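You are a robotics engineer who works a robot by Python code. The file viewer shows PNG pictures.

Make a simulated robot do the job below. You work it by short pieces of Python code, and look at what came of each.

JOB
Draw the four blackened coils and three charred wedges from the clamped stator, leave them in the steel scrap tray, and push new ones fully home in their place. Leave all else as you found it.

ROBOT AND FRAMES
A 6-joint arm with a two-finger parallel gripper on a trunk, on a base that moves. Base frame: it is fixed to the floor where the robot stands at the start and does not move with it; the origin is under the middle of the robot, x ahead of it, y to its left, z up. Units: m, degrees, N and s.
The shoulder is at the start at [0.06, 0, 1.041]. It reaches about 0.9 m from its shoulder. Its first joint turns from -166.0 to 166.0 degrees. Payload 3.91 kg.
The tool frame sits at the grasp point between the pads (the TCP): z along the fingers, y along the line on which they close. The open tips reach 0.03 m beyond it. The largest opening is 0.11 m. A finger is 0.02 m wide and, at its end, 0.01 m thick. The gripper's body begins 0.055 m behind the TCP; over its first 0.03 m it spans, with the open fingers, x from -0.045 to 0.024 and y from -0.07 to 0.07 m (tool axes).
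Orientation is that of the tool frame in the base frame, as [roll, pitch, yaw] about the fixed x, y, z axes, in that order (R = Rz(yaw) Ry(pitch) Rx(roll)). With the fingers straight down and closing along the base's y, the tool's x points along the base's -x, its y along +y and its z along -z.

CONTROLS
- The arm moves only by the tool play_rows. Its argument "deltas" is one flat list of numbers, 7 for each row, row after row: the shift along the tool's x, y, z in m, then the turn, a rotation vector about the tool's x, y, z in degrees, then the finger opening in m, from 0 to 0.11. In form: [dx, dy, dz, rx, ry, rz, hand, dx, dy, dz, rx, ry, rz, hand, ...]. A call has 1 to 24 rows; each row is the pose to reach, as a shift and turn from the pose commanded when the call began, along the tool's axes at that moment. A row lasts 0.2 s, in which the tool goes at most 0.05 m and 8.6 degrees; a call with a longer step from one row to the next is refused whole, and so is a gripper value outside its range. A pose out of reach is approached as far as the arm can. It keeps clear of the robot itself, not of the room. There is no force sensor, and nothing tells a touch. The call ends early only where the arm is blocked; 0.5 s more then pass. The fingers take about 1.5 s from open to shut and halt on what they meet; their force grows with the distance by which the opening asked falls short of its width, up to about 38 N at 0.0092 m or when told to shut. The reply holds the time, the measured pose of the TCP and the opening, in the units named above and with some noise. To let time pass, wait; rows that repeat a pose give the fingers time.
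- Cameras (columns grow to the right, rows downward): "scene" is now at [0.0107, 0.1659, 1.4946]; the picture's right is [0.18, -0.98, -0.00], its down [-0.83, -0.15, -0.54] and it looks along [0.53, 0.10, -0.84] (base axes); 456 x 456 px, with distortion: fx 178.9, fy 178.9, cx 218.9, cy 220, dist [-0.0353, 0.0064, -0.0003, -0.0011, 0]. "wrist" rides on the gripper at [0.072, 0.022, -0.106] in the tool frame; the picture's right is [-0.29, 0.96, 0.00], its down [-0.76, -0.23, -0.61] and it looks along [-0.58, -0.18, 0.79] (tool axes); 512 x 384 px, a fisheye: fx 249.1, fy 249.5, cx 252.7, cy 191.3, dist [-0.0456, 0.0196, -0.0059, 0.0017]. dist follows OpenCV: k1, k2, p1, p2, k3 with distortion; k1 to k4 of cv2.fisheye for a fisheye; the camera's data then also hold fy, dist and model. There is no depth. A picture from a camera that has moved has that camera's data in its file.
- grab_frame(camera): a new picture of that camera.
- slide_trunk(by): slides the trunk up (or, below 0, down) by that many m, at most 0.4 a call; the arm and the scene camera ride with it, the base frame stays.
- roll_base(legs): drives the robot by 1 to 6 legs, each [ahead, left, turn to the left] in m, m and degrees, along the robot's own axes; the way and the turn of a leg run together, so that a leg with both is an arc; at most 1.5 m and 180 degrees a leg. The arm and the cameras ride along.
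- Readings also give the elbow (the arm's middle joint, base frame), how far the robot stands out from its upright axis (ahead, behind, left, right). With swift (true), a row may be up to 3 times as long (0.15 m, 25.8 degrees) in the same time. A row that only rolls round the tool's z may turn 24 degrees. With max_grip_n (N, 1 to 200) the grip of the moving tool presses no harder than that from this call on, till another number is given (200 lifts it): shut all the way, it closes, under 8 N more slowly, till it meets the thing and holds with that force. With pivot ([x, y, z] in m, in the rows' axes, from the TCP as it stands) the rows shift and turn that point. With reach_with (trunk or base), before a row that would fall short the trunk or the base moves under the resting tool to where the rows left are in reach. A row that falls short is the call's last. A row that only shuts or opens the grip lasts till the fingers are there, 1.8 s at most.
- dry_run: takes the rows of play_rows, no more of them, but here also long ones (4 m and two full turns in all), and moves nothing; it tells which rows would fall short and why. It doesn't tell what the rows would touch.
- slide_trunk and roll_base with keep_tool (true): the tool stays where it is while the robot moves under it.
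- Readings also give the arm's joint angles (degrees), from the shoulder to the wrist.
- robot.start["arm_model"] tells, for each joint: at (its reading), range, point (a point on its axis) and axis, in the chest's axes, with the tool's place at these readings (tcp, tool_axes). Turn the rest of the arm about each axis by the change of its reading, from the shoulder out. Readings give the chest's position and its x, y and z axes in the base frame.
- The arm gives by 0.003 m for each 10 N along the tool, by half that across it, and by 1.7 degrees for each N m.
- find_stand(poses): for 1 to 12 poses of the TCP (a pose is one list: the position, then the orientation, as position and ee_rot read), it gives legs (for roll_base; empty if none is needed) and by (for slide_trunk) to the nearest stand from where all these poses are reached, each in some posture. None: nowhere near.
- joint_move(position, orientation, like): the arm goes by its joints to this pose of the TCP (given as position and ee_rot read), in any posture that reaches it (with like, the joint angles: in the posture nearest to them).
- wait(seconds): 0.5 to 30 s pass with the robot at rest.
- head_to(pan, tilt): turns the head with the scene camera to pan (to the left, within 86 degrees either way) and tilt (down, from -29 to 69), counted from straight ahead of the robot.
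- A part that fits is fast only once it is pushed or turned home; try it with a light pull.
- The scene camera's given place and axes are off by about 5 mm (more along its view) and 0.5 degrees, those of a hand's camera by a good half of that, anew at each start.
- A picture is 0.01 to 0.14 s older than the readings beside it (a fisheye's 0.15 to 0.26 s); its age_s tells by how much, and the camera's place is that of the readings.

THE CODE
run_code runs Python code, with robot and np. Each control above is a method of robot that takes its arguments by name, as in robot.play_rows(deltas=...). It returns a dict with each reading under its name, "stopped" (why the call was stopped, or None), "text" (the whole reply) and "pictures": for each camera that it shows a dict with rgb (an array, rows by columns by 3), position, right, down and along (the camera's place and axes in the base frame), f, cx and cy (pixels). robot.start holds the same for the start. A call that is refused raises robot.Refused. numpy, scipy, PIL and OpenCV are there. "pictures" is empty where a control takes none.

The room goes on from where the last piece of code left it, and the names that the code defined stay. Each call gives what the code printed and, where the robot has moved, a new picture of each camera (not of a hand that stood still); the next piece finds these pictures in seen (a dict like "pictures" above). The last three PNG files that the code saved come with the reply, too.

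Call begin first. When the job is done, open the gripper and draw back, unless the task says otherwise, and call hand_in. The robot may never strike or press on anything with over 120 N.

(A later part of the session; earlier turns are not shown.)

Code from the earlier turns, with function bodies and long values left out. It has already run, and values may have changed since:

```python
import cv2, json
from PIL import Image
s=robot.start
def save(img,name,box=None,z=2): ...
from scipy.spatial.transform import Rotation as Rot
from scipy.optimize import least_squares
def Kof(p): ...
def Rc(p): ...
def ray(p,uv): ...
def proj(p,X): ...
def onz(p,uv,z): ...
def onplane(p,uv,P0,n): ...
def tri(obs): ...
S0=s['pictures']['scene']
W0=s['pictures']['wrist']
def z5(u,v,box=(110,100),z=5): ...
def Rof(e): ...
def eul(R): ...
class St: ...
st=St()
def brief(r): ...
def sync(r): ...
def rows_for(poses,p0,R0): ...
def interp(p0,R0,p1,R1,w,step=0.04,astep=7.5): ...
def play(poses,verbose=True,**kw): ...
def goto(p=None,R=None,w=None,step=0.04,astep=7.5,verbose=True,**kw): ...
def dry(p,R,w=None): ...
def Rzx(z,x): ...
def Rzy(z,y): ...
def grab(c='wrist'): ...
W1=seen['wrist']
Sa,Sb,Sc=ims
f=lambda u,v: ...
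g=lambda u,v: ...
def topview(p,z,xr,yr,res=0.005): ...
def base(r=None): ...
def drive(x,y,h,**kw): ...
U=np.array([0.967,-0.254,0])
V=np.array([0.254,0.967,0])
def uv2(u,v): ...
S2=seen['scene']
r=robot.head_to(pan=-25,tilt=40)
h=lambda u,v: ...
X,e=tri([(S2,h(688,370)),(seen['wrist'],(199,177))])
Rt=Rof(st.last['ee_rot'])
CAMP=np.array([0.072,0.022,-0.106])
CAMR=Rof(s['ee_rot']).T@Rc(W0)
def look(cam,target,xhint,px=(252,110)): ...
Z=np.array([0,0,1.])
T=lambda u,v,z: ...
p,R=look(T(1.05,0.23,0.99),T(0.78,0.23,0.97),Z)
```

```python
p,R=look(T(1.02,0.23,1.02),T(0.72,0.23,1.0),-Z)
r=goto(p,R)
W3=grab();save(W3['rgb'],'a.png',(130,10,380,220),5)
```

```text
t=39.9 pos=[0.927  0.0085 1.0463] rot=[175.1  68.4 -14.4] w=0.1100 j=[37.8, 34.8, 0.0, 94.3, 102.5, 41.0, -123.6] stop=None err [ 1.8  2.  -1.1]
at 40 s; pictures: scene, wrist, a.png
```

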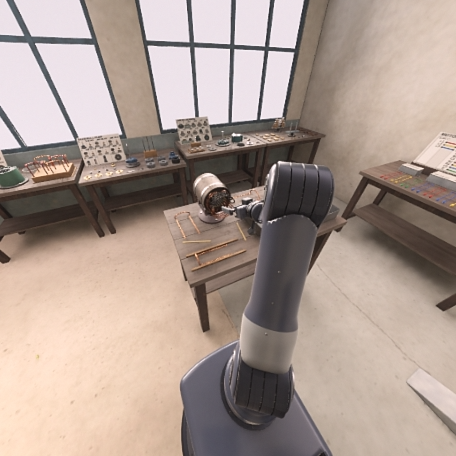

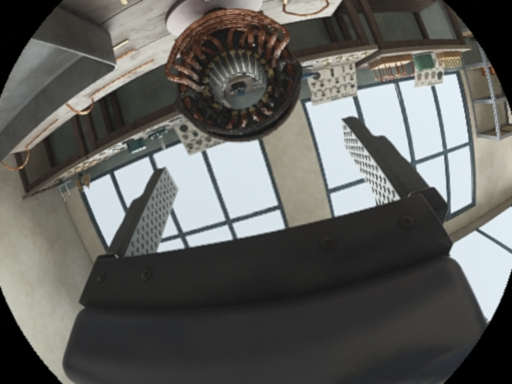

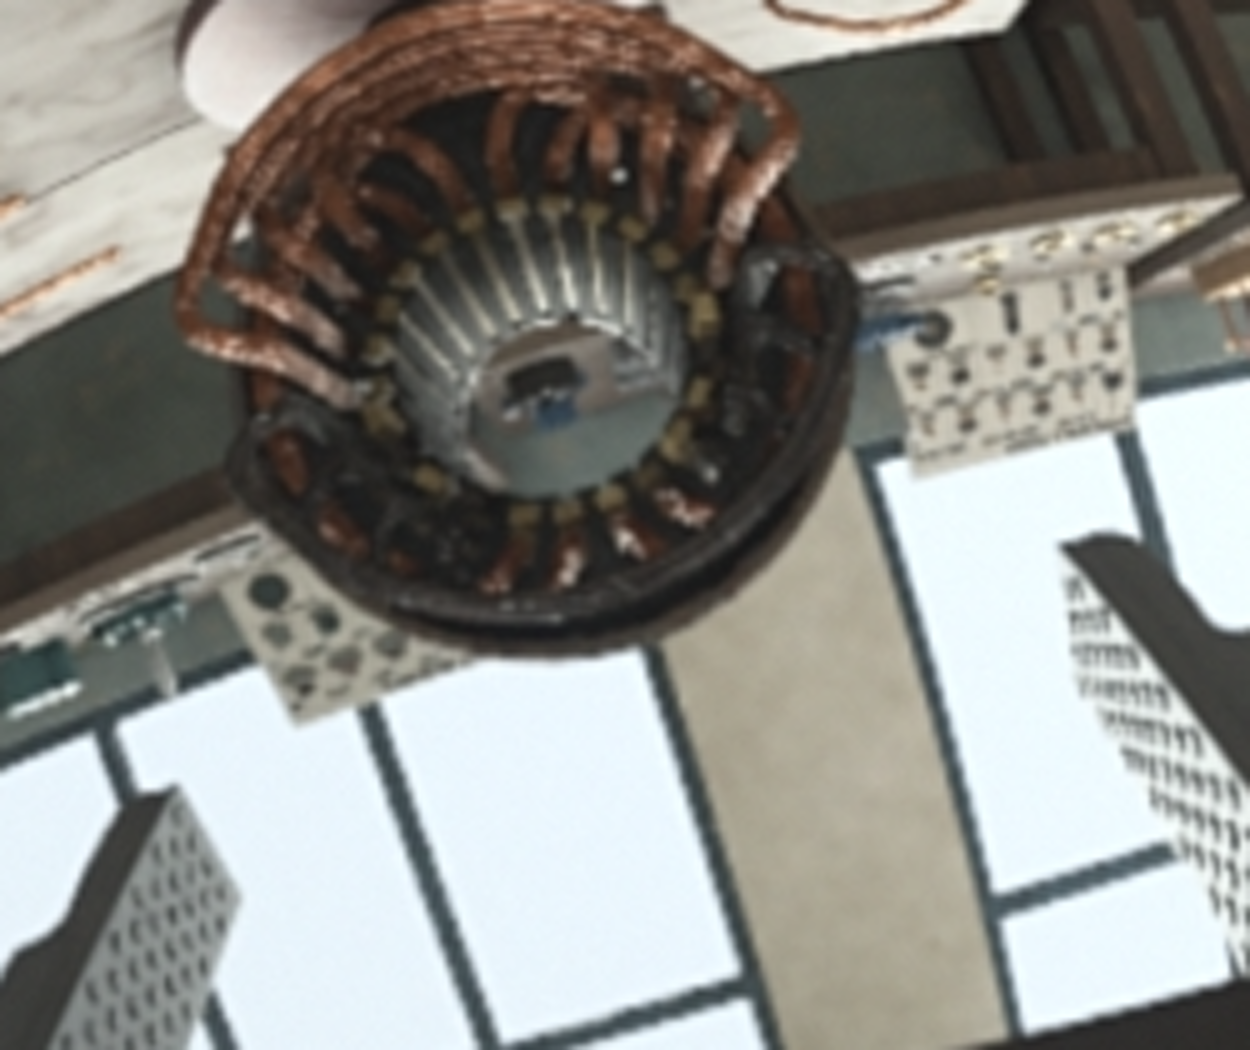

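```python
def virt(p,target,half=0.12,size=1000,up=(0,0,1),gamma=1.0,aspect=1.0):
    a=np.array(target,float)-p['position'];D=np.linalg.norm(a);a/=D
    r=np.cross(a,up);r/=np.linalg.norm(r);d=np.cross(a,r)
    f=size/2/(half/D);H=int(size*aspect)
    q=dict(position=p['position'].copy(),right=r,down=d,along=a,f=f,fy=f,cx=size/2,cy=H/2,dist=np.zeros(5),model='radial')
    xs,ys=np.meshgrid(np.arange(size),np.arange(H))
    P=p['position']+a+((xs.ravel()-size/2)/f)[:,None]*r+((ys.ravel()-H/2)/f)[:,None]*d
    if p['model']=='fisheye': uv=proj(p,P)
    else:
        c=(P-p['position'])@Rc(p);x=c[:,0]/c[:,2];y=c[:,1]/c[:,2];r2=x*x+y*y;k=p['dist'];g=1+k[0]*r2+k[1]*r2**2+k[4]*r2**3
        uv=np.c_[p['f']*(x*g+2*k[2]*x*y+k[3]*(r2+2*x*x))+p['cx'],p['fy']*(y*g+k[2]*(r2+2*y*y)+2*k[3]*x*y)+p['cy']]
    uv=uv.astype(np.float32)
    im=cv2.remap(p['rgb'].astype(np.float32),uv[:,0].reshape(H,size),uv[:,1].reshape(H,size),cv2.INTER_CUBIC)
    q['rgb']=(255*np.clip(im/255,0,1)**gamma).astype(np.uint8);return q
def grabn(n=4,c='wrist'):
    ps=[grab(c) for i in range(n)]
    q=dict(ps[-1]);q['rgb']=np.mean([p['rgb'].astype(np.float32) for p in ps],0)
    for k in('position','right','down','along'): q[k]=np.mean([p[k] for p in ps],0)
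    q['sd']=np.std([p['position'] for p in ps],0);q['tp']=st.p.copy();q['tR']=st.R.copy()
    return q
def show(q,name): Image.fromarray(np.clip(q['rgb'],0,255).astype(np.uint8)).save(name)
views={}
views['f0']=grabn();print(views['f0']['sd'])
C0=T(0.72,0.23,0.97)
r=goto(*look(T(0.93,0.23,0.93),C0,-Z,(252,130)));views['f1']=grabn()
r=goto(*look(T(0.90,0.10,1.03),C0,-Z,(252,130)));views['f2']=grabn()
r=goto(*look(T(0.90,0.23,1.12),C0,-Z,(252,130)));views['f3']=grabn()
for k,n in (('f1','a'),('f2','b'),('f3','c')): show(virt(views[k],C0,0.12,1000,gamma=0.6),n+'.png')
```

```text
[0. 0. 0.]
t=41.5 pos=[0.8439 0.0254 0.9796] rot=[174.1  78.4 -13.6] w=0.1100 j=[32.6, 53.4, 0.0, 82.3, 122.6, 47.9, -141.9] stop=None err [0.1 0.5 0.3]
!! STOP/ERR None 0.022 t: 42.9
position: [0.8278, -0.0104, 1.0091]
ee_rot: [169.5, 59.3, -43.4]
width: 0.11
joint angles: [18.4, 41.0, 0.0, 85.1, 164.5, 6.2, -159.3]
elbow: [1.1938, -0.2395, 1.3334]
out of reach, approached as far as the arm can: row 5 (row 5: joint 4 at its end (1 is at the shoulder); short by 0.008 m and 5.0 degrees)
joints allow a turn about the tool's z of: [330.0, -20.0]
trunk travel left (down, up): [-0.481, 0.109]
robot x, y, heading: [1.4336, -0.3752, 165.2]
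stands out: [0.728, 0.296, 0.296, 0.296]
chest position: [1.4323, -0.3737, 1.0415]
chest axes: [[-0.9675, 0.2529, -0.0009], [-0.2529, -
!! STOP/ERR None 0.0646 t: 43.5
position: [0.8296, -0.011, 1.0104]
ee_rot: [169.7, 58.3, -42.4]
width: 0.11
joint angles: [18.8, 40.8, 0.0, 84.5, 147.8, 5.0, -143.3]
elbow: [1.1946, -0.2402, 1.3335]
out of reach, approached as far as the arm can: row 1 (row 1: the arm can't take that pose from this posture; short by 0.009 m and 6.0 degrees)
joints allow a turn about the tool's z of: [320.0, -40.0]
trunk travel left (down, up): [-0.481, 0.109]
robot x, y, heading: [1.4336, -0.3752, 165.2]
stands out: [0.727, 0.296, 0.296, 0.296]
chest position: [1.4323, -0.3737, 1.0415]
chest axes: [[-0.9675, 0.2528, -0.0009], [-0.252
at 44 s; pictures: scene, wrist, a.png, b.png, c.png
```

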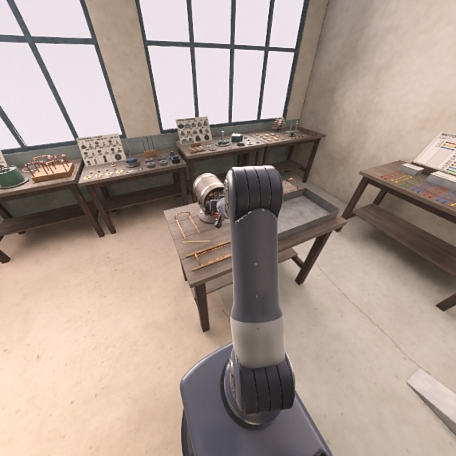

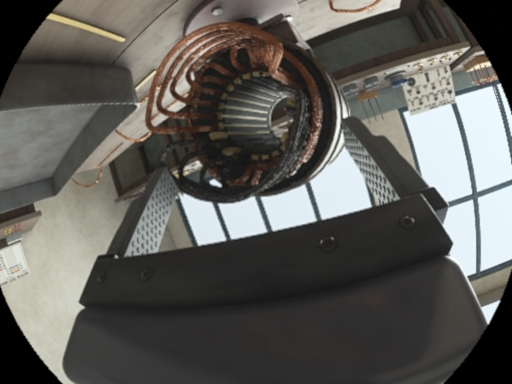

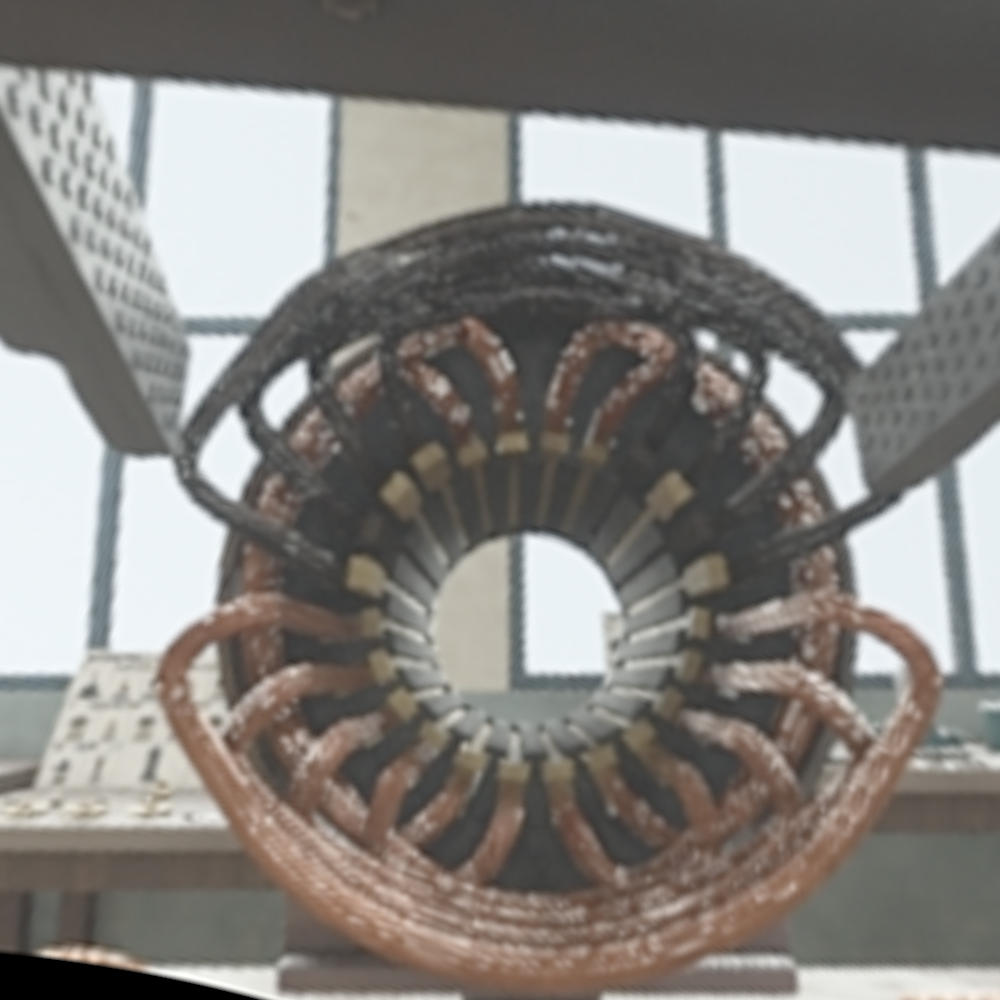

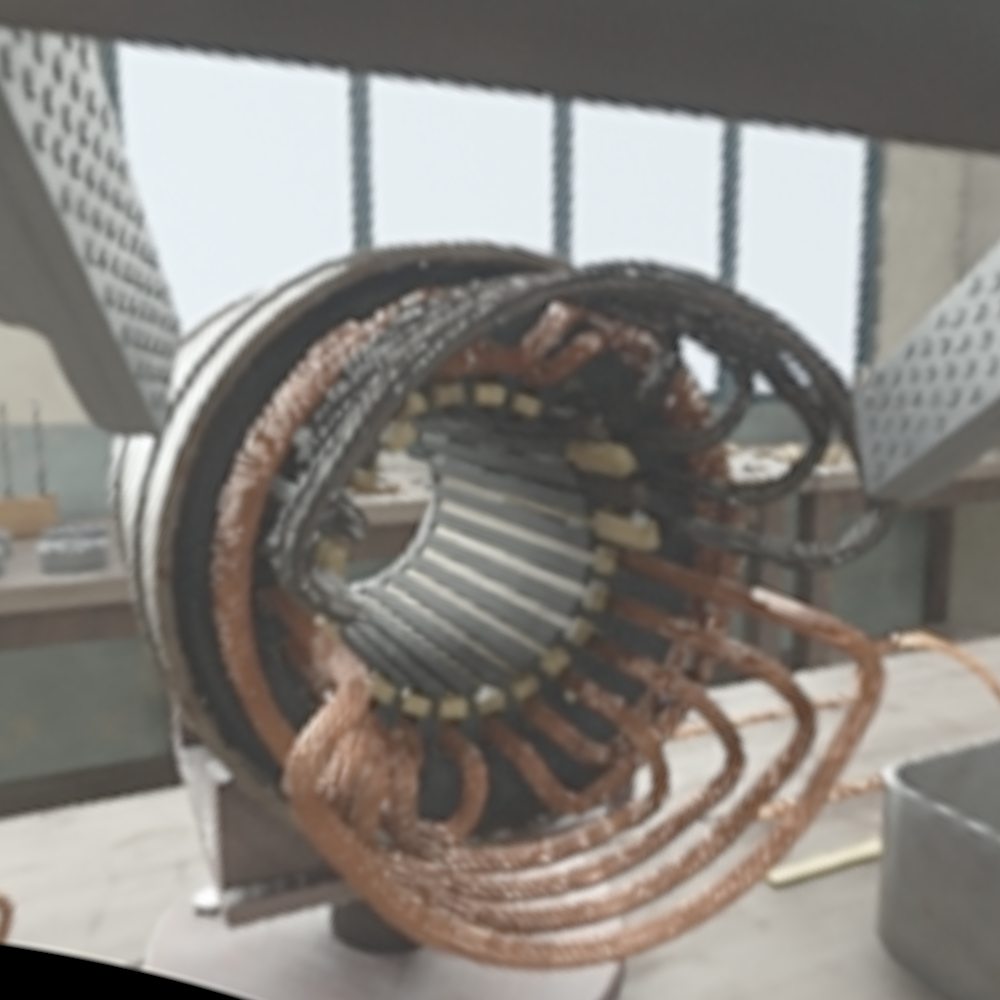

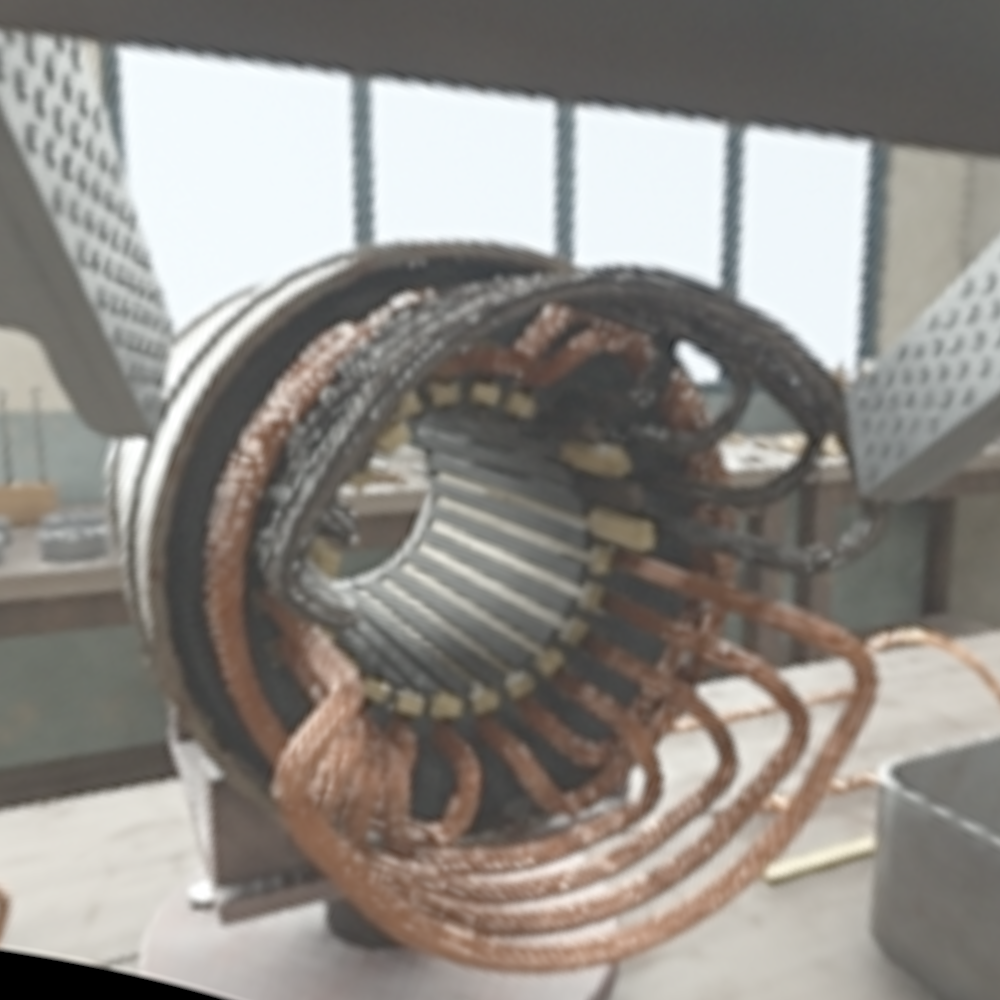

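```python
am=s['arm_model']
AX=np.array(am['axis']);PT=np.array(am['point']);Q0=np.array(am['at']);RNG=np.array(am['range']);TCP0=np.array(am['tcp']);TR0=np.array(am['tool_axes']).T
IDX=[0,1,3,4,5,6]
def fk(q,full=False):
    R=np.eye(3);t=np.zeros(3);pts=[]
    for i in IDX:
        pts.append(R@PT[i]+t)
        Ri=Rot.from_rotvec(AX[i]/np.linalg.norm(AX[i])*np.radians(q[i]-Q0[i])).as_matrix()
        t=R@(PT[i]-Ri@PT[i])+t;R=R@Ri
    return (R@TCP0+t,R@TR0,pts) if full else (R@TCP0+t,R@TR0)
def chest(r=None):
    r=r or st.last;return np.array(r['chest position']),np.array(r['chest axes']).T
def chest_at(x,y,h,z): return np.array([x,y,z]),Rot.from_euler('z',h,degrees=True).as_matrix()
def ik(p,R,q0,ch=None):
    cp,cR=ch or chest();pl=cR.T@(p-cp);Rl=cR.T@R
    def res(x):
        q=np.zeros(7);q[IDX]=x;a,B=fk(q);return np.r_[a-pl,0.3*Rot.from_matrix(B.T@Rl).as_rotvec()]
    x0=np.clip(np.array(q0,float)[IDX],RNG[IDX,0]+.01,RNG[IDX,1]-.01)
    o=least_squares(res,x0,bounds=(RNG[IDX,0],RNG[IDX,1]));q=np.zeros(7);q[IDX]=o.x
    return np.round(q,1),round(float(np.linalg.norm(o.fun)),4)
cp,cR=chest();a,B=fk(st.last['joint angles']);print(cR@a+cp,st.last['position'])
r=goto(*look(T(0.95,0.23,0.95),C0,-Z,(252,130)))
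r=goto(*look(T(1.02,0.23,1.02),T(0.72,0.23,1.0),-Z))
r=goto(T(1.05,0.12,1.12),Rzx([0,0,-1],U))
```

```text
[ 0.8291 -0.0098  1.0121] [0.8296, -0.011, 1.0104]
t=44.8 pos=[0.8577 0.0225 0.988 ] rot=[173.3  72.8 -14.2] w=0.1100 j=[33.4, 49.2, 0.0, 84.0, 114.2, 43.2, -133.8] stop=None err [-1.2  1.6  1.1]
t=45.8 pos=[0.9232 0.0073 1.0502] rot=[174.7  68.4 -14.2] w=0.1100 j=[37.6, 34.6, 0.0, 93.4, 101.1, 40.9, -121.7] stop=None err [-2.   0.8  2.8]
t=48.9 pos=[ 1.0448 -0.1456  1.1221] rot=[-179.9    0.1  -14.9] w=0.1100 j=[18.1, 14.7, 0.0, 82.7, -0.1, 82.5, -17.9] stop=None err [-1.   5.1  2.1]
at 49 s; pictures: scene, wrist
```

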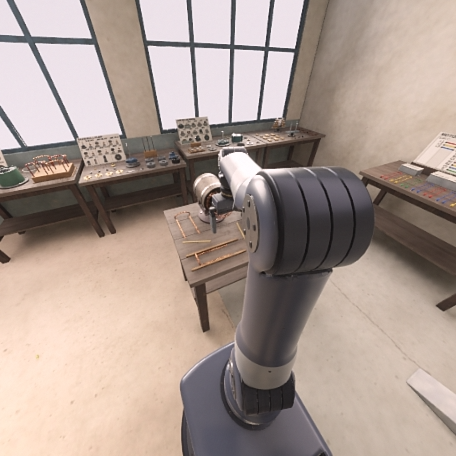

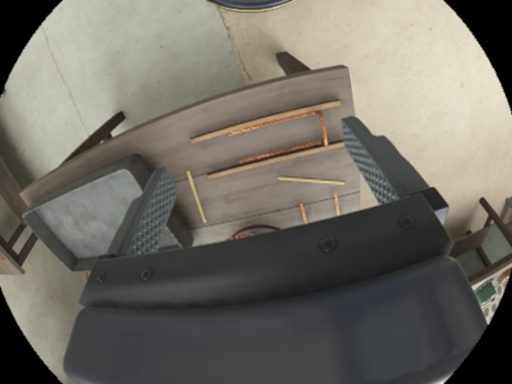

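```python
rs=[robot.wait(seconds=0.5) for i in range(8)]
for r in rs: print(r['t'],r['position'],r['ee_rot'],r['joint angles'],r['chest position'],r['robot x, y, heading'],r['width'])
for i in range(4):
    r=robot.grab_frame(camera='wrist');p=r['pictures']['wrist'];print(r['t'],p['position'],p['along'],r.get('position'),p['age_s'])
for (bu,bv,bz) in [(1.45,0.23,1.04),(1.45,0.23,1.14),(1.4,0.23,1.14),(1.4,0.1,1.14),(1.4,0.35,1.14)]:
    ch=chest_at(*uv2(bu,bv),165.3,bz);print(bu,bv,bz)
    for u in(0.75,0.9,1.02):
        print('  ',u,ik(T(u,0.23,1.04),Rzy(-U,Z),[0,20,0,110,0,-40,90],ch),ik(T(u,0.23,1.04),Rzy(-U-Z*0.6,Z),[0,20,0,110,0,-10,90],ch))
```

```text
49.4 [1.0448, -0.1457, 1.122] [-179.9, 0.1, -14.9] [18.1, 14.7, 0.0, 82.7, -0.1, 82.5, -17.9] [1.4327, -0.374, 1.0415] [1.4336, -0.3752, 165.2] 0.11
49.9 [1.0448, -0.1457, 1.1221] [-179.9, 0.2, -14.9] [18.1, 14.7, 0.0, 82.7, -0.1, 82.4, -17.9] [1.4327, -0.374, 1.0415] [1.4336, -0.3752, 165.2] 0.11
50.4 [1.0448, -0.1457, 1.122] [-179.9, 0.2, -14.9] [18.1, 14.7, 0.0, 82.7, -0.1, 82.5, -17.9] [1.4328, -0.374, 1.0415] [1.4336, -0.3752, 165.2] 0.11
51.0 [1.0448, -0.1458, 1.122] [-179.9, 0.2, -14.9] [18.1, 14.7, 0.0, 82.7, -0.1, 82.5, -17.9] [1.4328, -0.374, 1.0415] [1.4336, -0.3752, 165.2] 0.11
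51.5 [1.0447, -0.1457, 1.122] [-179.9, 0.2, -14.9] [18.1, 14.7, 0.0, 82.7, -0.1, 82.4, -17.9] [1.4328, -0.374, 1.0415] [1.4336, -0.3752, 165.2] 0.11
52.0 [1.0447, -0.1457, 1.122] [-179.9, 0.2, -14.9] [18.1, 14.7, 0.0, 82.7, -0.1, 82.4, -17.9] [1.4328, -0.374, 1.0415] [1.4336, -0.3752, 165.2] 0.11
52.5 [1.0448, -0.1457, 1.122] [-179.9, 0.2, -14.9] [18.1, 14.7, 0.0, 82.7, -0.1, 82.4, -17.9] [1.4328, -0.374, 1.0415] [1.4336, -0.3752, 165.2] 0.11
53.0 [1.0448, -0.1457, 1.122] [-179.9, 0.2, -14.9] [18.1, 14.7, 0.0, 82.7, -0.1, 82.4, -17.9] [1.4328, -0.374, 1.0415] [1.4336, -0.3752, 165.2] 0.11
Traceback (most recent call last):
  File "code13", line 5, in <module>
    r=robot.grab_frame(camera='wrist');p=r['pictures']['wrist'];print(r['t'],p['position'],p['along'],r.get('position'),p['age_s'])
                                                                      ~^^^^^
KeyError: 't'
at 53 s; pictures: scene, wrist
```

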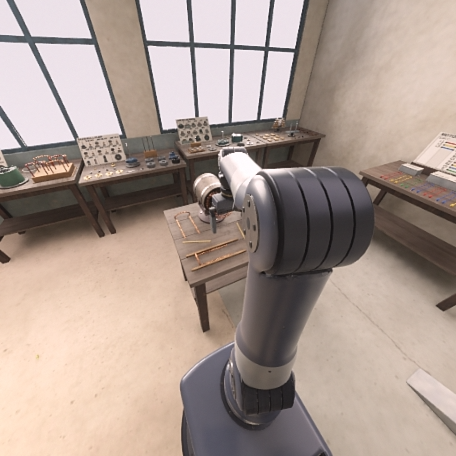

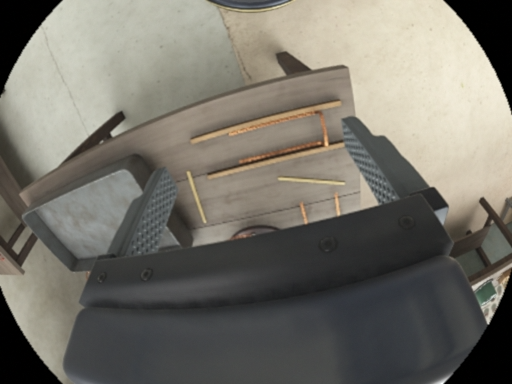

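```python
r=rs[-1];sync(r)
g_=robot.grab_frame(camera='wrist');print(g_.keys(),g_['text']);p=g_['pictures']['wrist']
Rt=Rof(r['ee_rot']);print(Rt.T@(p['position']-np.array(r['position'])),Rot.from_matrix(CAMR.T@Rt.T@Rc(p)).as_rotvec(degrees=True))
print(Rof(s['ee_rot']).T@(W0['position']-np.array(s['position'])))
cp,cR=chest();a,B=fk(r['joint angles']);print(cR@a+cp,r['position'])
for (bu,bv,bz) in [(1.45,0.23,1.04),(1.45,0.23,1.14),(1.4,0.23,1.14),(1.4,0.1,1.14),(1.4,0.35,1.14)]:
    ch=chest_at(*uv2(bu,bv),165.3,bz);print(bu,bv,bz)
    for u in(0.75,0.9,1.02):
        print('  ',u,ik(T(u,0.23,1.04),Rzy(-U,Z),[0,20,0,110,0,-40,90],ch),ik(T(u,0.23,1.04),Rzy(-U-Z*0.6,Z),[0,20,0,110,0,-10,90],ch))
```

```text
dict_keys(['stopped', 'text', 'taken', 'pictures']) taken
[ 0.0728  0.023  -0.1067] [-0.0444 -0.013  -0.1963]
[ 0.0721  0.0225 -0.1049]
[ 1.0444 -0.1458  1.1234] [1.0448, -0.1457, 1.122]
1.45 0.23 1.04
   0.75 (array([  0. ,  45.9,   0. ,  93.7,   0. , -49.6,  90. ]), 0.0) (array([ 0. , 37.1,  0. , 84.9,  0.4, -1. , 89.6]), 0.0)
   0.9 (array([  0. ,  33.8,   0. , 122.5,   0. , -66.2,  90. ]), 0.0) (array([  0. ,  18.6,   0. , 114. ,   0.1, -11.6,  90. ]), 0.0)
   1.02 (array([ -0. ,  27.7,   0. , 143.4,   0. , -81. ,  90. ]), 0.0) (array([ -0. ,   1.4,   0. , 133.8,   0.1, -14.2,  89.9]), 0.0)
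1.45 0.23 1.14
   0.75 (array([  0. ,  59.9,   0. ,  91.4,   0. , -61.2,  90. ]), 0.0) (array([  0. ,  48. ,   0. ,  87.5,   0. , -14.5,  90. ]), 0.0)
   0.9 (array([  0. ,  54.3,   0. , 119.4,   0. , -83.6,  90. ]), 0.0) (array([  0. ,  34.8,   0. , 117.2,   0. , -31. ,  90. ]), 0.0)
   1.02 (array([  -0. ,   59.7,    0. ,  138.6,    0. , -108.3,   90. ]), 0.0) (array([ -0. ,  27. ,   0. , 138.3,   0. , -44.4,  90. ]), 0.0)
1.4 0.23 1.14
   0.75 (array([  0. ,  57.1,   0. , 101.3,   0. , -68.3,  90. ]), 0.0) (array([  0. ,  43.2,   0. ,  98. ,   0. , -20.2,  90. ]), 0.0)
   0.9 (array([ -0. ,  54.9,   0. , 127.7,   0. , -92.6,  90. ]), 0.0) (array([  0. ,  31.2,   0. , 126.2,   0. , -36.4,  90. ]), 0.0)
   1.02 (array([  -0. ,   61.6,    0. ,  145.5,    0.1, -115. ,   90. ]), 0.0168) (array([ -0. ,  25.2,   0. , 146.9,   0. , -51.1,  90. ]), 0.0)
1.4 0.1 1.14
   0.75 (array([ 18.7,  58.2,   0. ,  97.1, -20.4, -66.7,  98.4]), 0.0) (array([ 17.4,  45.1,   0. ,  93.9, -42.6, -22.3, 121.2]), 0.0)
   0.9 (array([ 28.9,  54.3,   0. , 122.2, -29. , -86.9,  91.7]), 0.0) (array([ 26.2,  33.3,   0. , 120.8, -39. , -36.9, 108.7]), 0.0)
   1.02 (array([  48.4,   58.8,    0. ,  137.3,  -49.6, -100.6,   77.8]), 0.0) (array([ 42. ,  27. ,   0. , 138.4, -49.7, -48.8, 103. ]), 0.0)
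1.4 0.35 1.14
   0.75 (array([-17.3,  58. ,   0. ,  97.7,  18.9, -66.9,  82.4]), 0.0) (array([-16.1,  44.8,   0. ,  94.5,  39.6, -22. ,  61. ]), 0.0)
   0.9 (array([-27. ,  54.3,   0. , 123. ,  27.1, -87.5,  88.8]), 0.0) (array([-24.4,  33. ,   0. , 121.5,  36.2, -36.8,  72.8]), 0.0)
   1.02 (array([ -46.2,   59.6,    0. ,  138.4,   47.6, -102.3,  103.2]), 0.0) (array([-39.7,  26.7,   0. , 139.5,  46.7, -48.9,  78.3]), 0.0)
at 53 s; pictures: none, as the robot has not moved
```

```python
r=goto(T(1.12,0.0,1.15),Rzx([0,0,-1],U))
r=drive(*uv2(1.45,0.23),165.3)
r=robot.head_to(pan=-10,tilt=45);sync(r)
def settle():
    r=robot.wait(seconds=0.5);st.last=r;return r
def snap(name,n=3):
    r=settle();q=grabn(n);q['rp']=np.array(r['position']);q['rR']=Rof(r['ee_rot']);q['q']=r['joint angles'];q['ch']=chest(r);q['w']=r['width'];views[name]=q;return q
def path_ok(poses):
    q=st.last['joint angles'];p0,R0=st.p,st.R;mn=999
    for p,R in poses:
        for a,B,_ in interp(p0,R0,p,R,0):
            q,e=ik(a,B,q); mn=min(mn,abs(q[5]))
            if e>0.002: print('fail',a,q,e);return False
        p0,R0=p,R;print(q)
    print('min |j5|',mn);return True
P=[(T(1.0,0.23,1.08),Rzx([0,0,-1],U)),(T(0.95,0.23,1.05),Rzx(-U,-Z)),(T(0.90,0.23,1.02),Rzy(-U,Z))]
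path_ok(P)
```

```text
t=54.2 pos=[ 1.0827 -0.2871  1.1516] rot=[-179.7   -0.1  -14.3] w=0.1100 j=[-0.8, -0.5, 0.0, 93.5, -0.3, 87.1, 0.5] stop=None err [-0.3 -2.6  1.6]
t=56.2 pos=[ 1.1067 -0.0587  1.1535] rot=[-179.8   -0.3  -13.8] w=0.1100 j=[1.5, -0.4, 0.0, 93.5, 0.4, 87.1, -1.9] stop=None [  1.4578  -0.1408 165.9   ]
[ 2.2 15.8  0.  89.1  0.6 75.1 -1.8]
[  2.7  28.4   0.  131.8  -2.3 -70.2   1.4]
[  2.3  38.    0.  122.9  -1.8 -70.8  91.2]
min |j5| 2.9
at 57 s; pictures: scene, wrist
```

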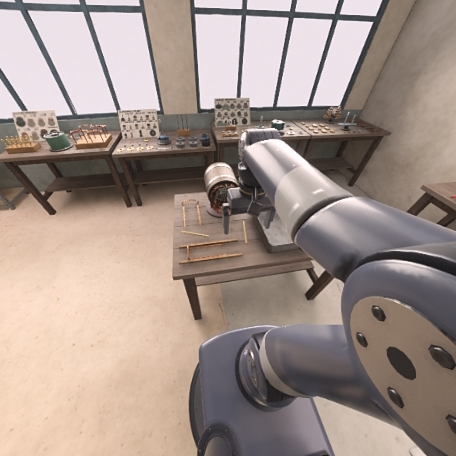

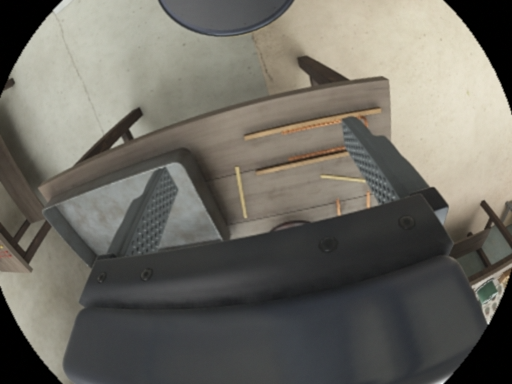

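```python
def jpath(q1,q0=None):
    q0=np.array(st.last['joint angles'] if q0 is None else q0);cp,cR=chest();out=[]
    for t in np.linspace(0,1,7):
        a,B=fk(q0+(q1-q0)*t);P=cR@a+cp;out.append([P@U,P@V,P[2]])
    return np.round(out,3).tolist()
def jmove(p,R,like=None,pr=False):
    q,e=ik(p,R,like if like is not None else st.last['joint angles'])
    assert e<0.002,(q,e)
    if pr: print(q,jpath(q))
    r=robot.joint_move(position=[float(x) for x in p],orientation=[float(x) for x in eul(R)],like=[float(x) for x in q])
    st.last=r
    if r['stopped'] or np.linalg.norm(np.array(r['position'])-p)>0.01: print('!!',r['text']);sync(r);st.ok=False
    else: st.p=np.array(p,float);st.R=R.copy();st.ok=True
    print(brief(r),'err',np.round((np.array(r['position'])-p)*1000,1));return r
RH=Rzy(-U,Z)
r=jmove(T(0.98,0.23,1.08),RH,[0,30,0,130,0,-70,90],True)
C0=T(0.70,0.235,0.96)
r=goto(T(0.86,0.30,0.96),RH);snap('g0')
r=goto(T(0.84,0.27,1.03),RH);snap('g1')
r=goto(T(0.85,0.20,1.0),RH);snap('g2')
for k,n in (('g0','a'),('g1','b'),('g2','c')): show(virt(views[k],C0,0.12,1000,gamma=0.6),n+'.png')
```

```text
[  3.1  18.4   0.  136.4  -2.8 -64.8  91.8] [[1.086, 0.224, 1.153], [1.027, 0.229, 1.102], [0.982, 0.233, 1.067], [0.953, 0.235, 1.048], [0.942, 0.235, 1.046], [0.951, 0.233, 1.057], [0.98, 0.23, 1.08]]
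t=61.9 pos=[ 1.0061 -0.0273  1.0805] rot=[  90.4    0.1 -104.8] w=0.1100 j=[3.0, 17.9, 0.0, 136.5, -2.6, -64.1, 91.6] stop=None err [ 0.  -0.8  0.5]
t=64.1 pos=[0.913  0.0708 0.9615] rot=[  90.4    0.1 -104.8] w=0.1100 j=[14.4, 51.1, 0.0, 113.6, -14.3, -74.9, 94.2] stop=None err [ 5.2 -0.9  1.5]
t=65.5 pos=[0.8832 0.0474 1.0314] rot=[  90.5    0.1 -104.8] w=0.1100 j=[8.8, 39.3, 0.0, 112.3, -9.3, -61.6, 94.8] stop=None err [ 2.3 -0.3  1.4]
t=66.8 pos=[ 0.8748 -0.0244  1.0014] rot=[  90.3    0.2 -104.8] w=0.1100 j=[-3.5, 43.7, 0.0, 114.3, 4.6, -67.8, 88.7] stop=None err [ 2.1 -1.9  1.4]
at 67 s; pictures: scene, wrist, a.png, b.png, c.png
```

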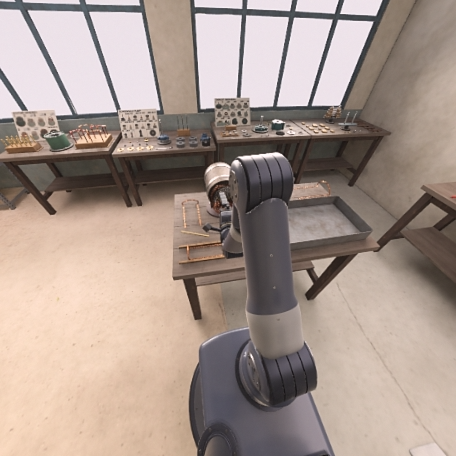

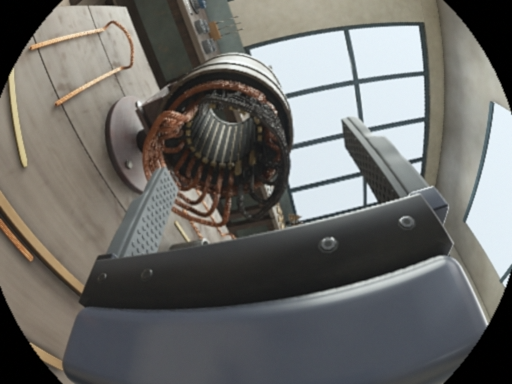

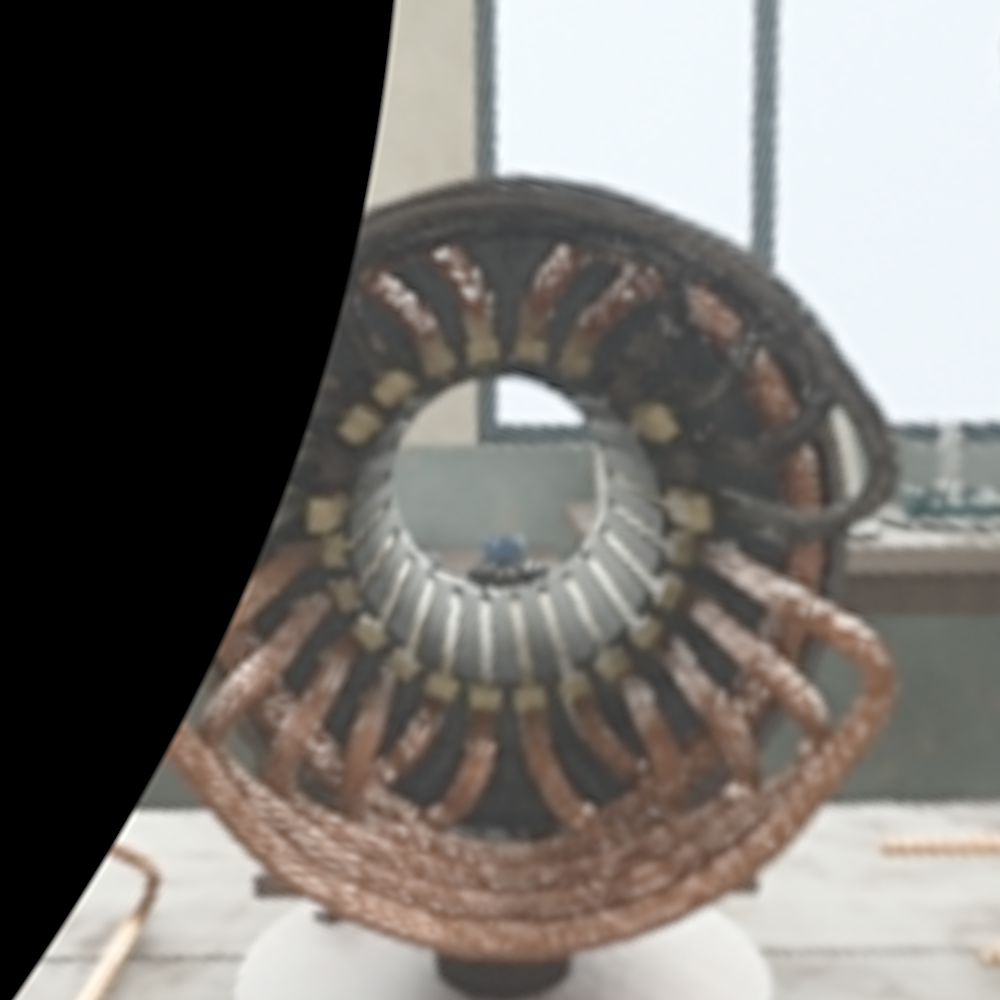

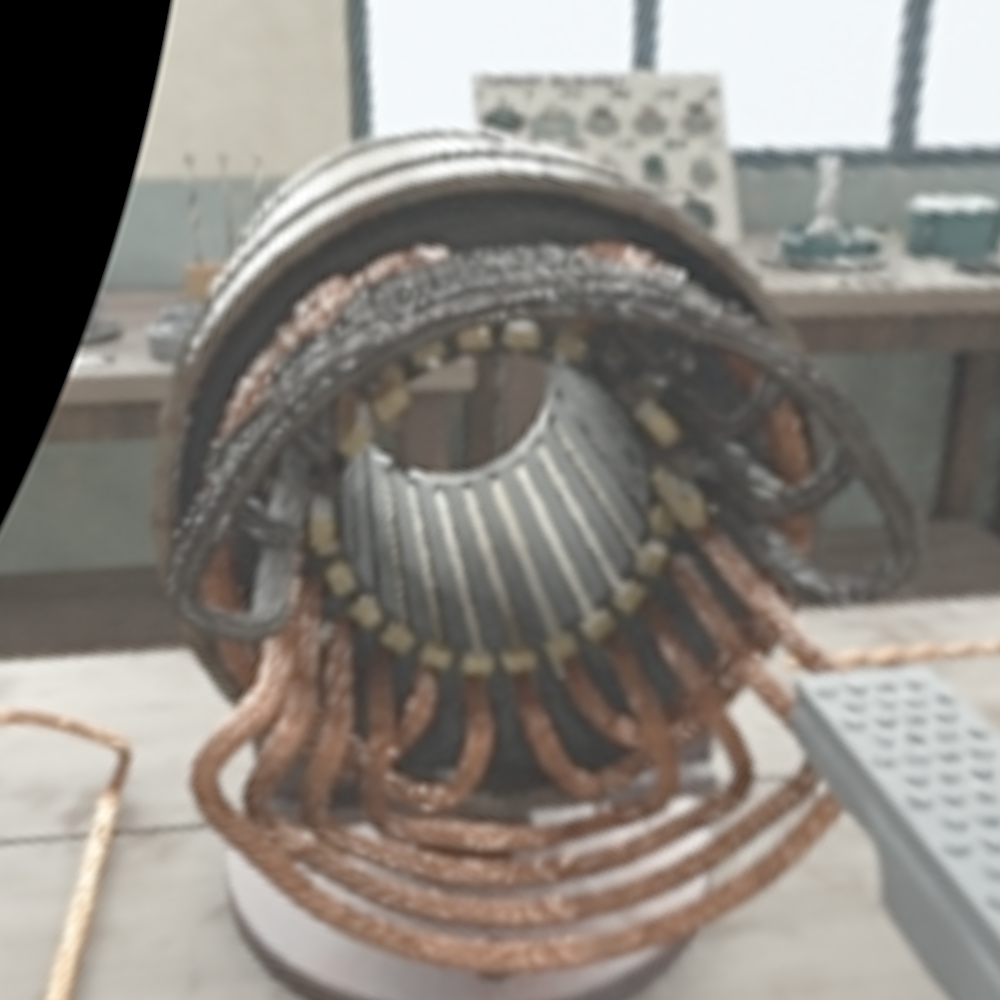

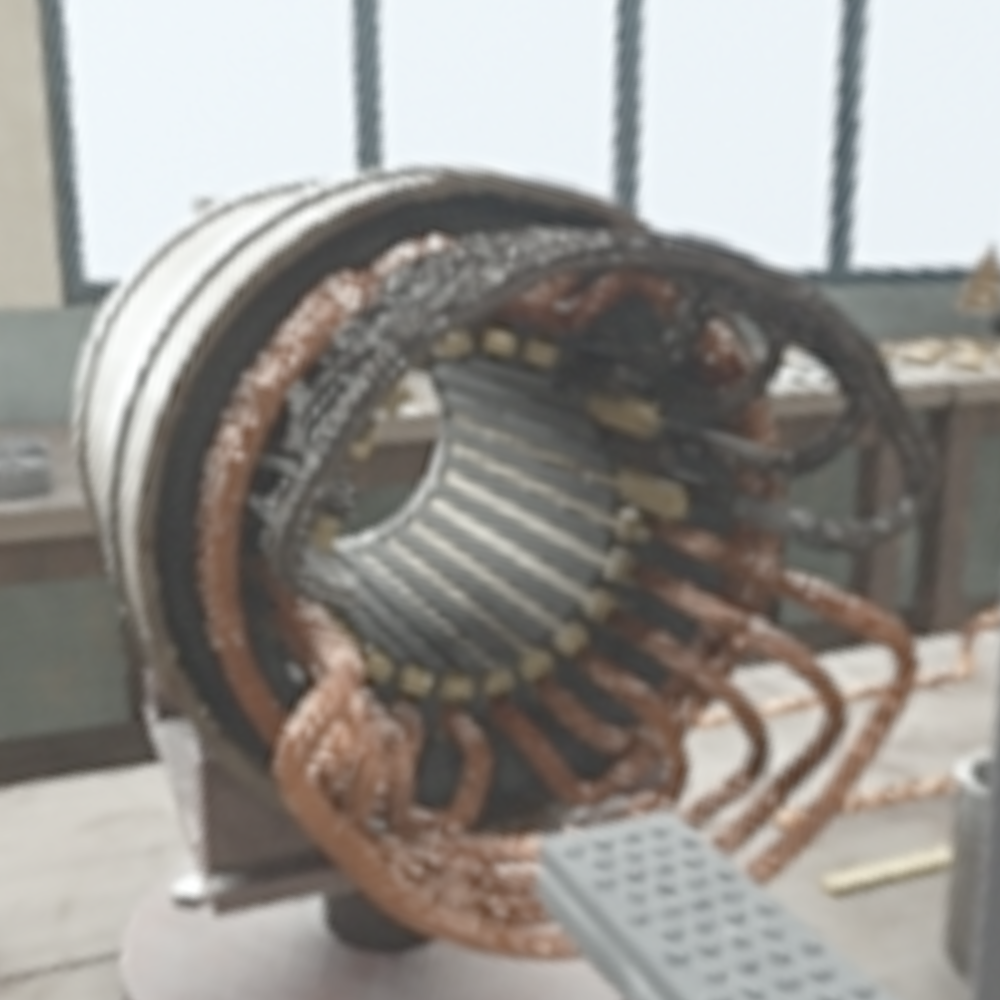

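```python
def v2raw(q,p,uv): 
    d=ray(q,uv); return proj(p,p['position']+d*0.2)
picks={}
def addp(name,tgt,short,long_,back,half=0.12):
    p=views[name];q=virt(p,tgt,half,1000)
    picks[name]=dict(short={k:v2raw(q,p,v) for k,v in short.items()},long={k:v2raw(q,p,v) for k,v in long_.items()},back=[v2raw(q,p,v) for v in back])
addp('g0',C0,{-22.5:(437,361),-7.5:(483,350),7.5:(530,350),22.5:(577,362),97.5:(683,548),112.5:(670,592),127.5:(645,630),142.5:(612,665),157.5:(573,688),172.5:(530,698),187.5:(485,698),202.5:(441,688),217.5:(402,665),232.5:(368,633),247.5:(345,597),262.5:(333,550)},{-37.5:(395,388),-52.5:(358,424),-82.5:(323,513),52.5:(657,422),82.5:(692,510)},[(500,376),(393,480),(606,480),(500,587),(425,408),(578,408),(424,557),(577,555)])
addp('g1',C0,{-7.5:(475,338),7.5:(520,333),22.5:(570,345),112.5:(652,553),127.5:(629,597),142.5:(597,627),157.5:(560,648),172.5:(518,660),187.5:(478,663),202.5:(436,657),217.5:(397,640),232.5:(365,612),247.5:(341,580)},{52.5:(665,430),82.5:(692,515),-82.5:(323,540)},[(550,370),(540,420),(500,460),(450,473),(400,462)])
addp('g2',C0,{-7.5:(457,345),7.5:(503,343),22.5:(547,353),97.5:(632,522),112.5:(620,562),127.5:(600,603),142.5:(572,638),157.5:(538,665),172.5:(498,683),187.5:(458,688),202.5:(417,683),217.5:(378,665)},{52.5:(645,418),82.5:(672,500)},[(441,420),(430,468),(400,512),(360,535)])
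addp('f1',T(0.72,0.23,0.97),{-22.5:(470,453),-7.5:(512,442),7.5:(555,443),22.5:(596,457),97.5:(702,623),112.5:(692,667),127.5:(670,705),142.5:(640,740),157.5:(600,762),172.5:(558,773),187.5:(514,773),202.5:(470,765),217.5:(432,738),232.5:(400,705),247.5:(379,666),262.5:(368,622)},{-37.5:(428,460),-52.5:(395,490),-82.5:(362,573),52.5:(672,490),82.5:(710,576)},[(528,532),(431,628),(624,628),(528,724),(460,560),(597,560),(460,696),(597,696)])
def SF(x):  # stator frame: columns right, up, out
    B=np.array([V,Z,U]).T;B/=np.linalg.norm(B,axis=0);return np.array(x[:3]),B@Rot.from_rotvec(x[3:6]).as_matrix()
def pol(r,th,a): return np.array([r*np.sin(np.radians(th)),r*np.cos(np.radians(th)),a])
def adj(p,dp,dr):
    q=dict(p);R=Rc(p);q['position']=p['position']+R@dp;R2=R@Rot.from_rotvec(dr).as_matrix();q['right'],q['down'],q['along']=R2.T;return q
def fit_all(names):
    def res(x):
        C,B=SF(x);rw,al,rb,ab=x[6:10];out=[x[10:13]/0.003,x[13:16]/0.005]
        for i,n in enumerate(names):
            e=x[16+6*i:22+6*i];out+=[e[:3]/0.001,e[3:]/0.0025]
            p=adj(views[n],x[10:13]+e[:3],x[13:16]+e[3:]);k=picks[n]
            for th,uv in k['short'].items(): out.append((proj(p,C+B@pol(rw,th,0))-uv)/0.5)
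            for th,uv in k['long'].items(): out.append((proj(p,C+B@pol(rw,th,al))-uv)/0.7)
            for uv in k['back']:
                L=B.T@(onplane(p,uv,C+B[:,2]*ab,B[:,2])-C);out.append([(np.hypot(L[0],L[1])-rb)/0.0007])
        return np.concatenate(out)
    x0=np.r_[T(0.68,0.235,0.96),0,0,0,0.045,0.02,0.04,-0.14,np.zeros(6+6*len(names))]
    o=least_squares(res,x0,x_scale=0.001,loss='soft_l1');cov=np.linalg.inv(o.jac.T@o.jac)
    return o.x,np.sqrt(np.diag(cov)),np.sqrt(np.mean(o.fun**2))
xs,sd,rms=fit_all(list(picks))
print(xs[:16],sd[:16],rms);C,B=SF(xs);print(C@U,C@V,C[2],np.degrees(xs[3:6]));print(xs[16:].reshape(-1,6))
```

```text
[ 0.726   0.0572  0.9515  0.0111 -0.0103  0.0011  0.0445  0.0202  0.0399
 -0.1389 -0.0006  0.0024  0.0012 -0.0032  0.0027  0.0009] [0.0056 0.0017 0.0014 0.0038 0.0034 0.0055 0.0007 0.001  0.0008 0.004
 0.0012 0.0024 0.003  0.0038 0.0038 0.0044] 0.8322484446078036
0.6875051745650567 0.23975955571570376 0.9514583891941246 [ 0.6378 -0.5876  0.0649]
[[-0.0002  0.0001 -0.0004  0.0021  0.0001  0.0016]
 [-0.     -0.0001 -0.0004 -0.0011 -0.0014 -0.0005]
 [ 0.0002  0.0007  0.0001 -0.0025  0.0008 -0.0003]
 [-0.     -0.0004  0.0017  0.0005  0.0011 -0.0004]]
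at 67 s; pictures: none, as the robot has not moved
```

```python
def rollz(R,deg): return R@Rot.from_euler('z',deg,degrees=True).as_matrix()
Rtop=rollz(RH,70);print(Rtop[:,0],ik(T(0.8,0.24,1.1),Rtop,st.last['joint angles']))
r=goto(T(0.87,0.24,1.08),Rtop)
r=goto(T(0.79,0.24,1.09),Rtop);snap('t0')
r=goto(T(0.74,0.24,1.13),Rtop@Rot.from_euler('y',-20,degrees=True).as_matrix());snap('t1')
C1=T(0.73,0.24,1.0)
for k,n in (('t0','a'),('t1','b')): show(virt(views[k],C1,0.11,1000,gamma=0.6),n+'.png')
```

```text
[-0.0869 -0.3308  0.9397] (array([  3.4,  32.7,   0. , 103.6,  -3.9, -46.4, 163.3]), 0.0)
t=69.6 pos=[0.9022 0.0112 1.081 ] rot=[  90.5  -70.  -105.1] w=0.1100 j=[4.2, 28.3, 0.0, 117.4, -4.4, -55.6, 162.9] stop=None err [-0.   0.1  1. ]
t=70.7 pos=[0.8253 0.0321 1.0889] rot=[  90.4  -69.7 -105.1] w=0.1100 j=[3.5, 35.0, 0.0, 102.2, -4.1, -47.1, 163.0] stop=None err [ 0.4  0.7 -1.1]
t=72.5 pos=[0.7735 0.0428 1.1302] rot=[ 133.5  -61.7 -151.6] w=0.1100 j=[0.0, 31.3, 0.0, 84.1, 48.3, -9.5, 113.9] stop=None err [-3.  -1.3  0.2]
at 73 s; pictures: scene, wrist, a.png, b.png
```

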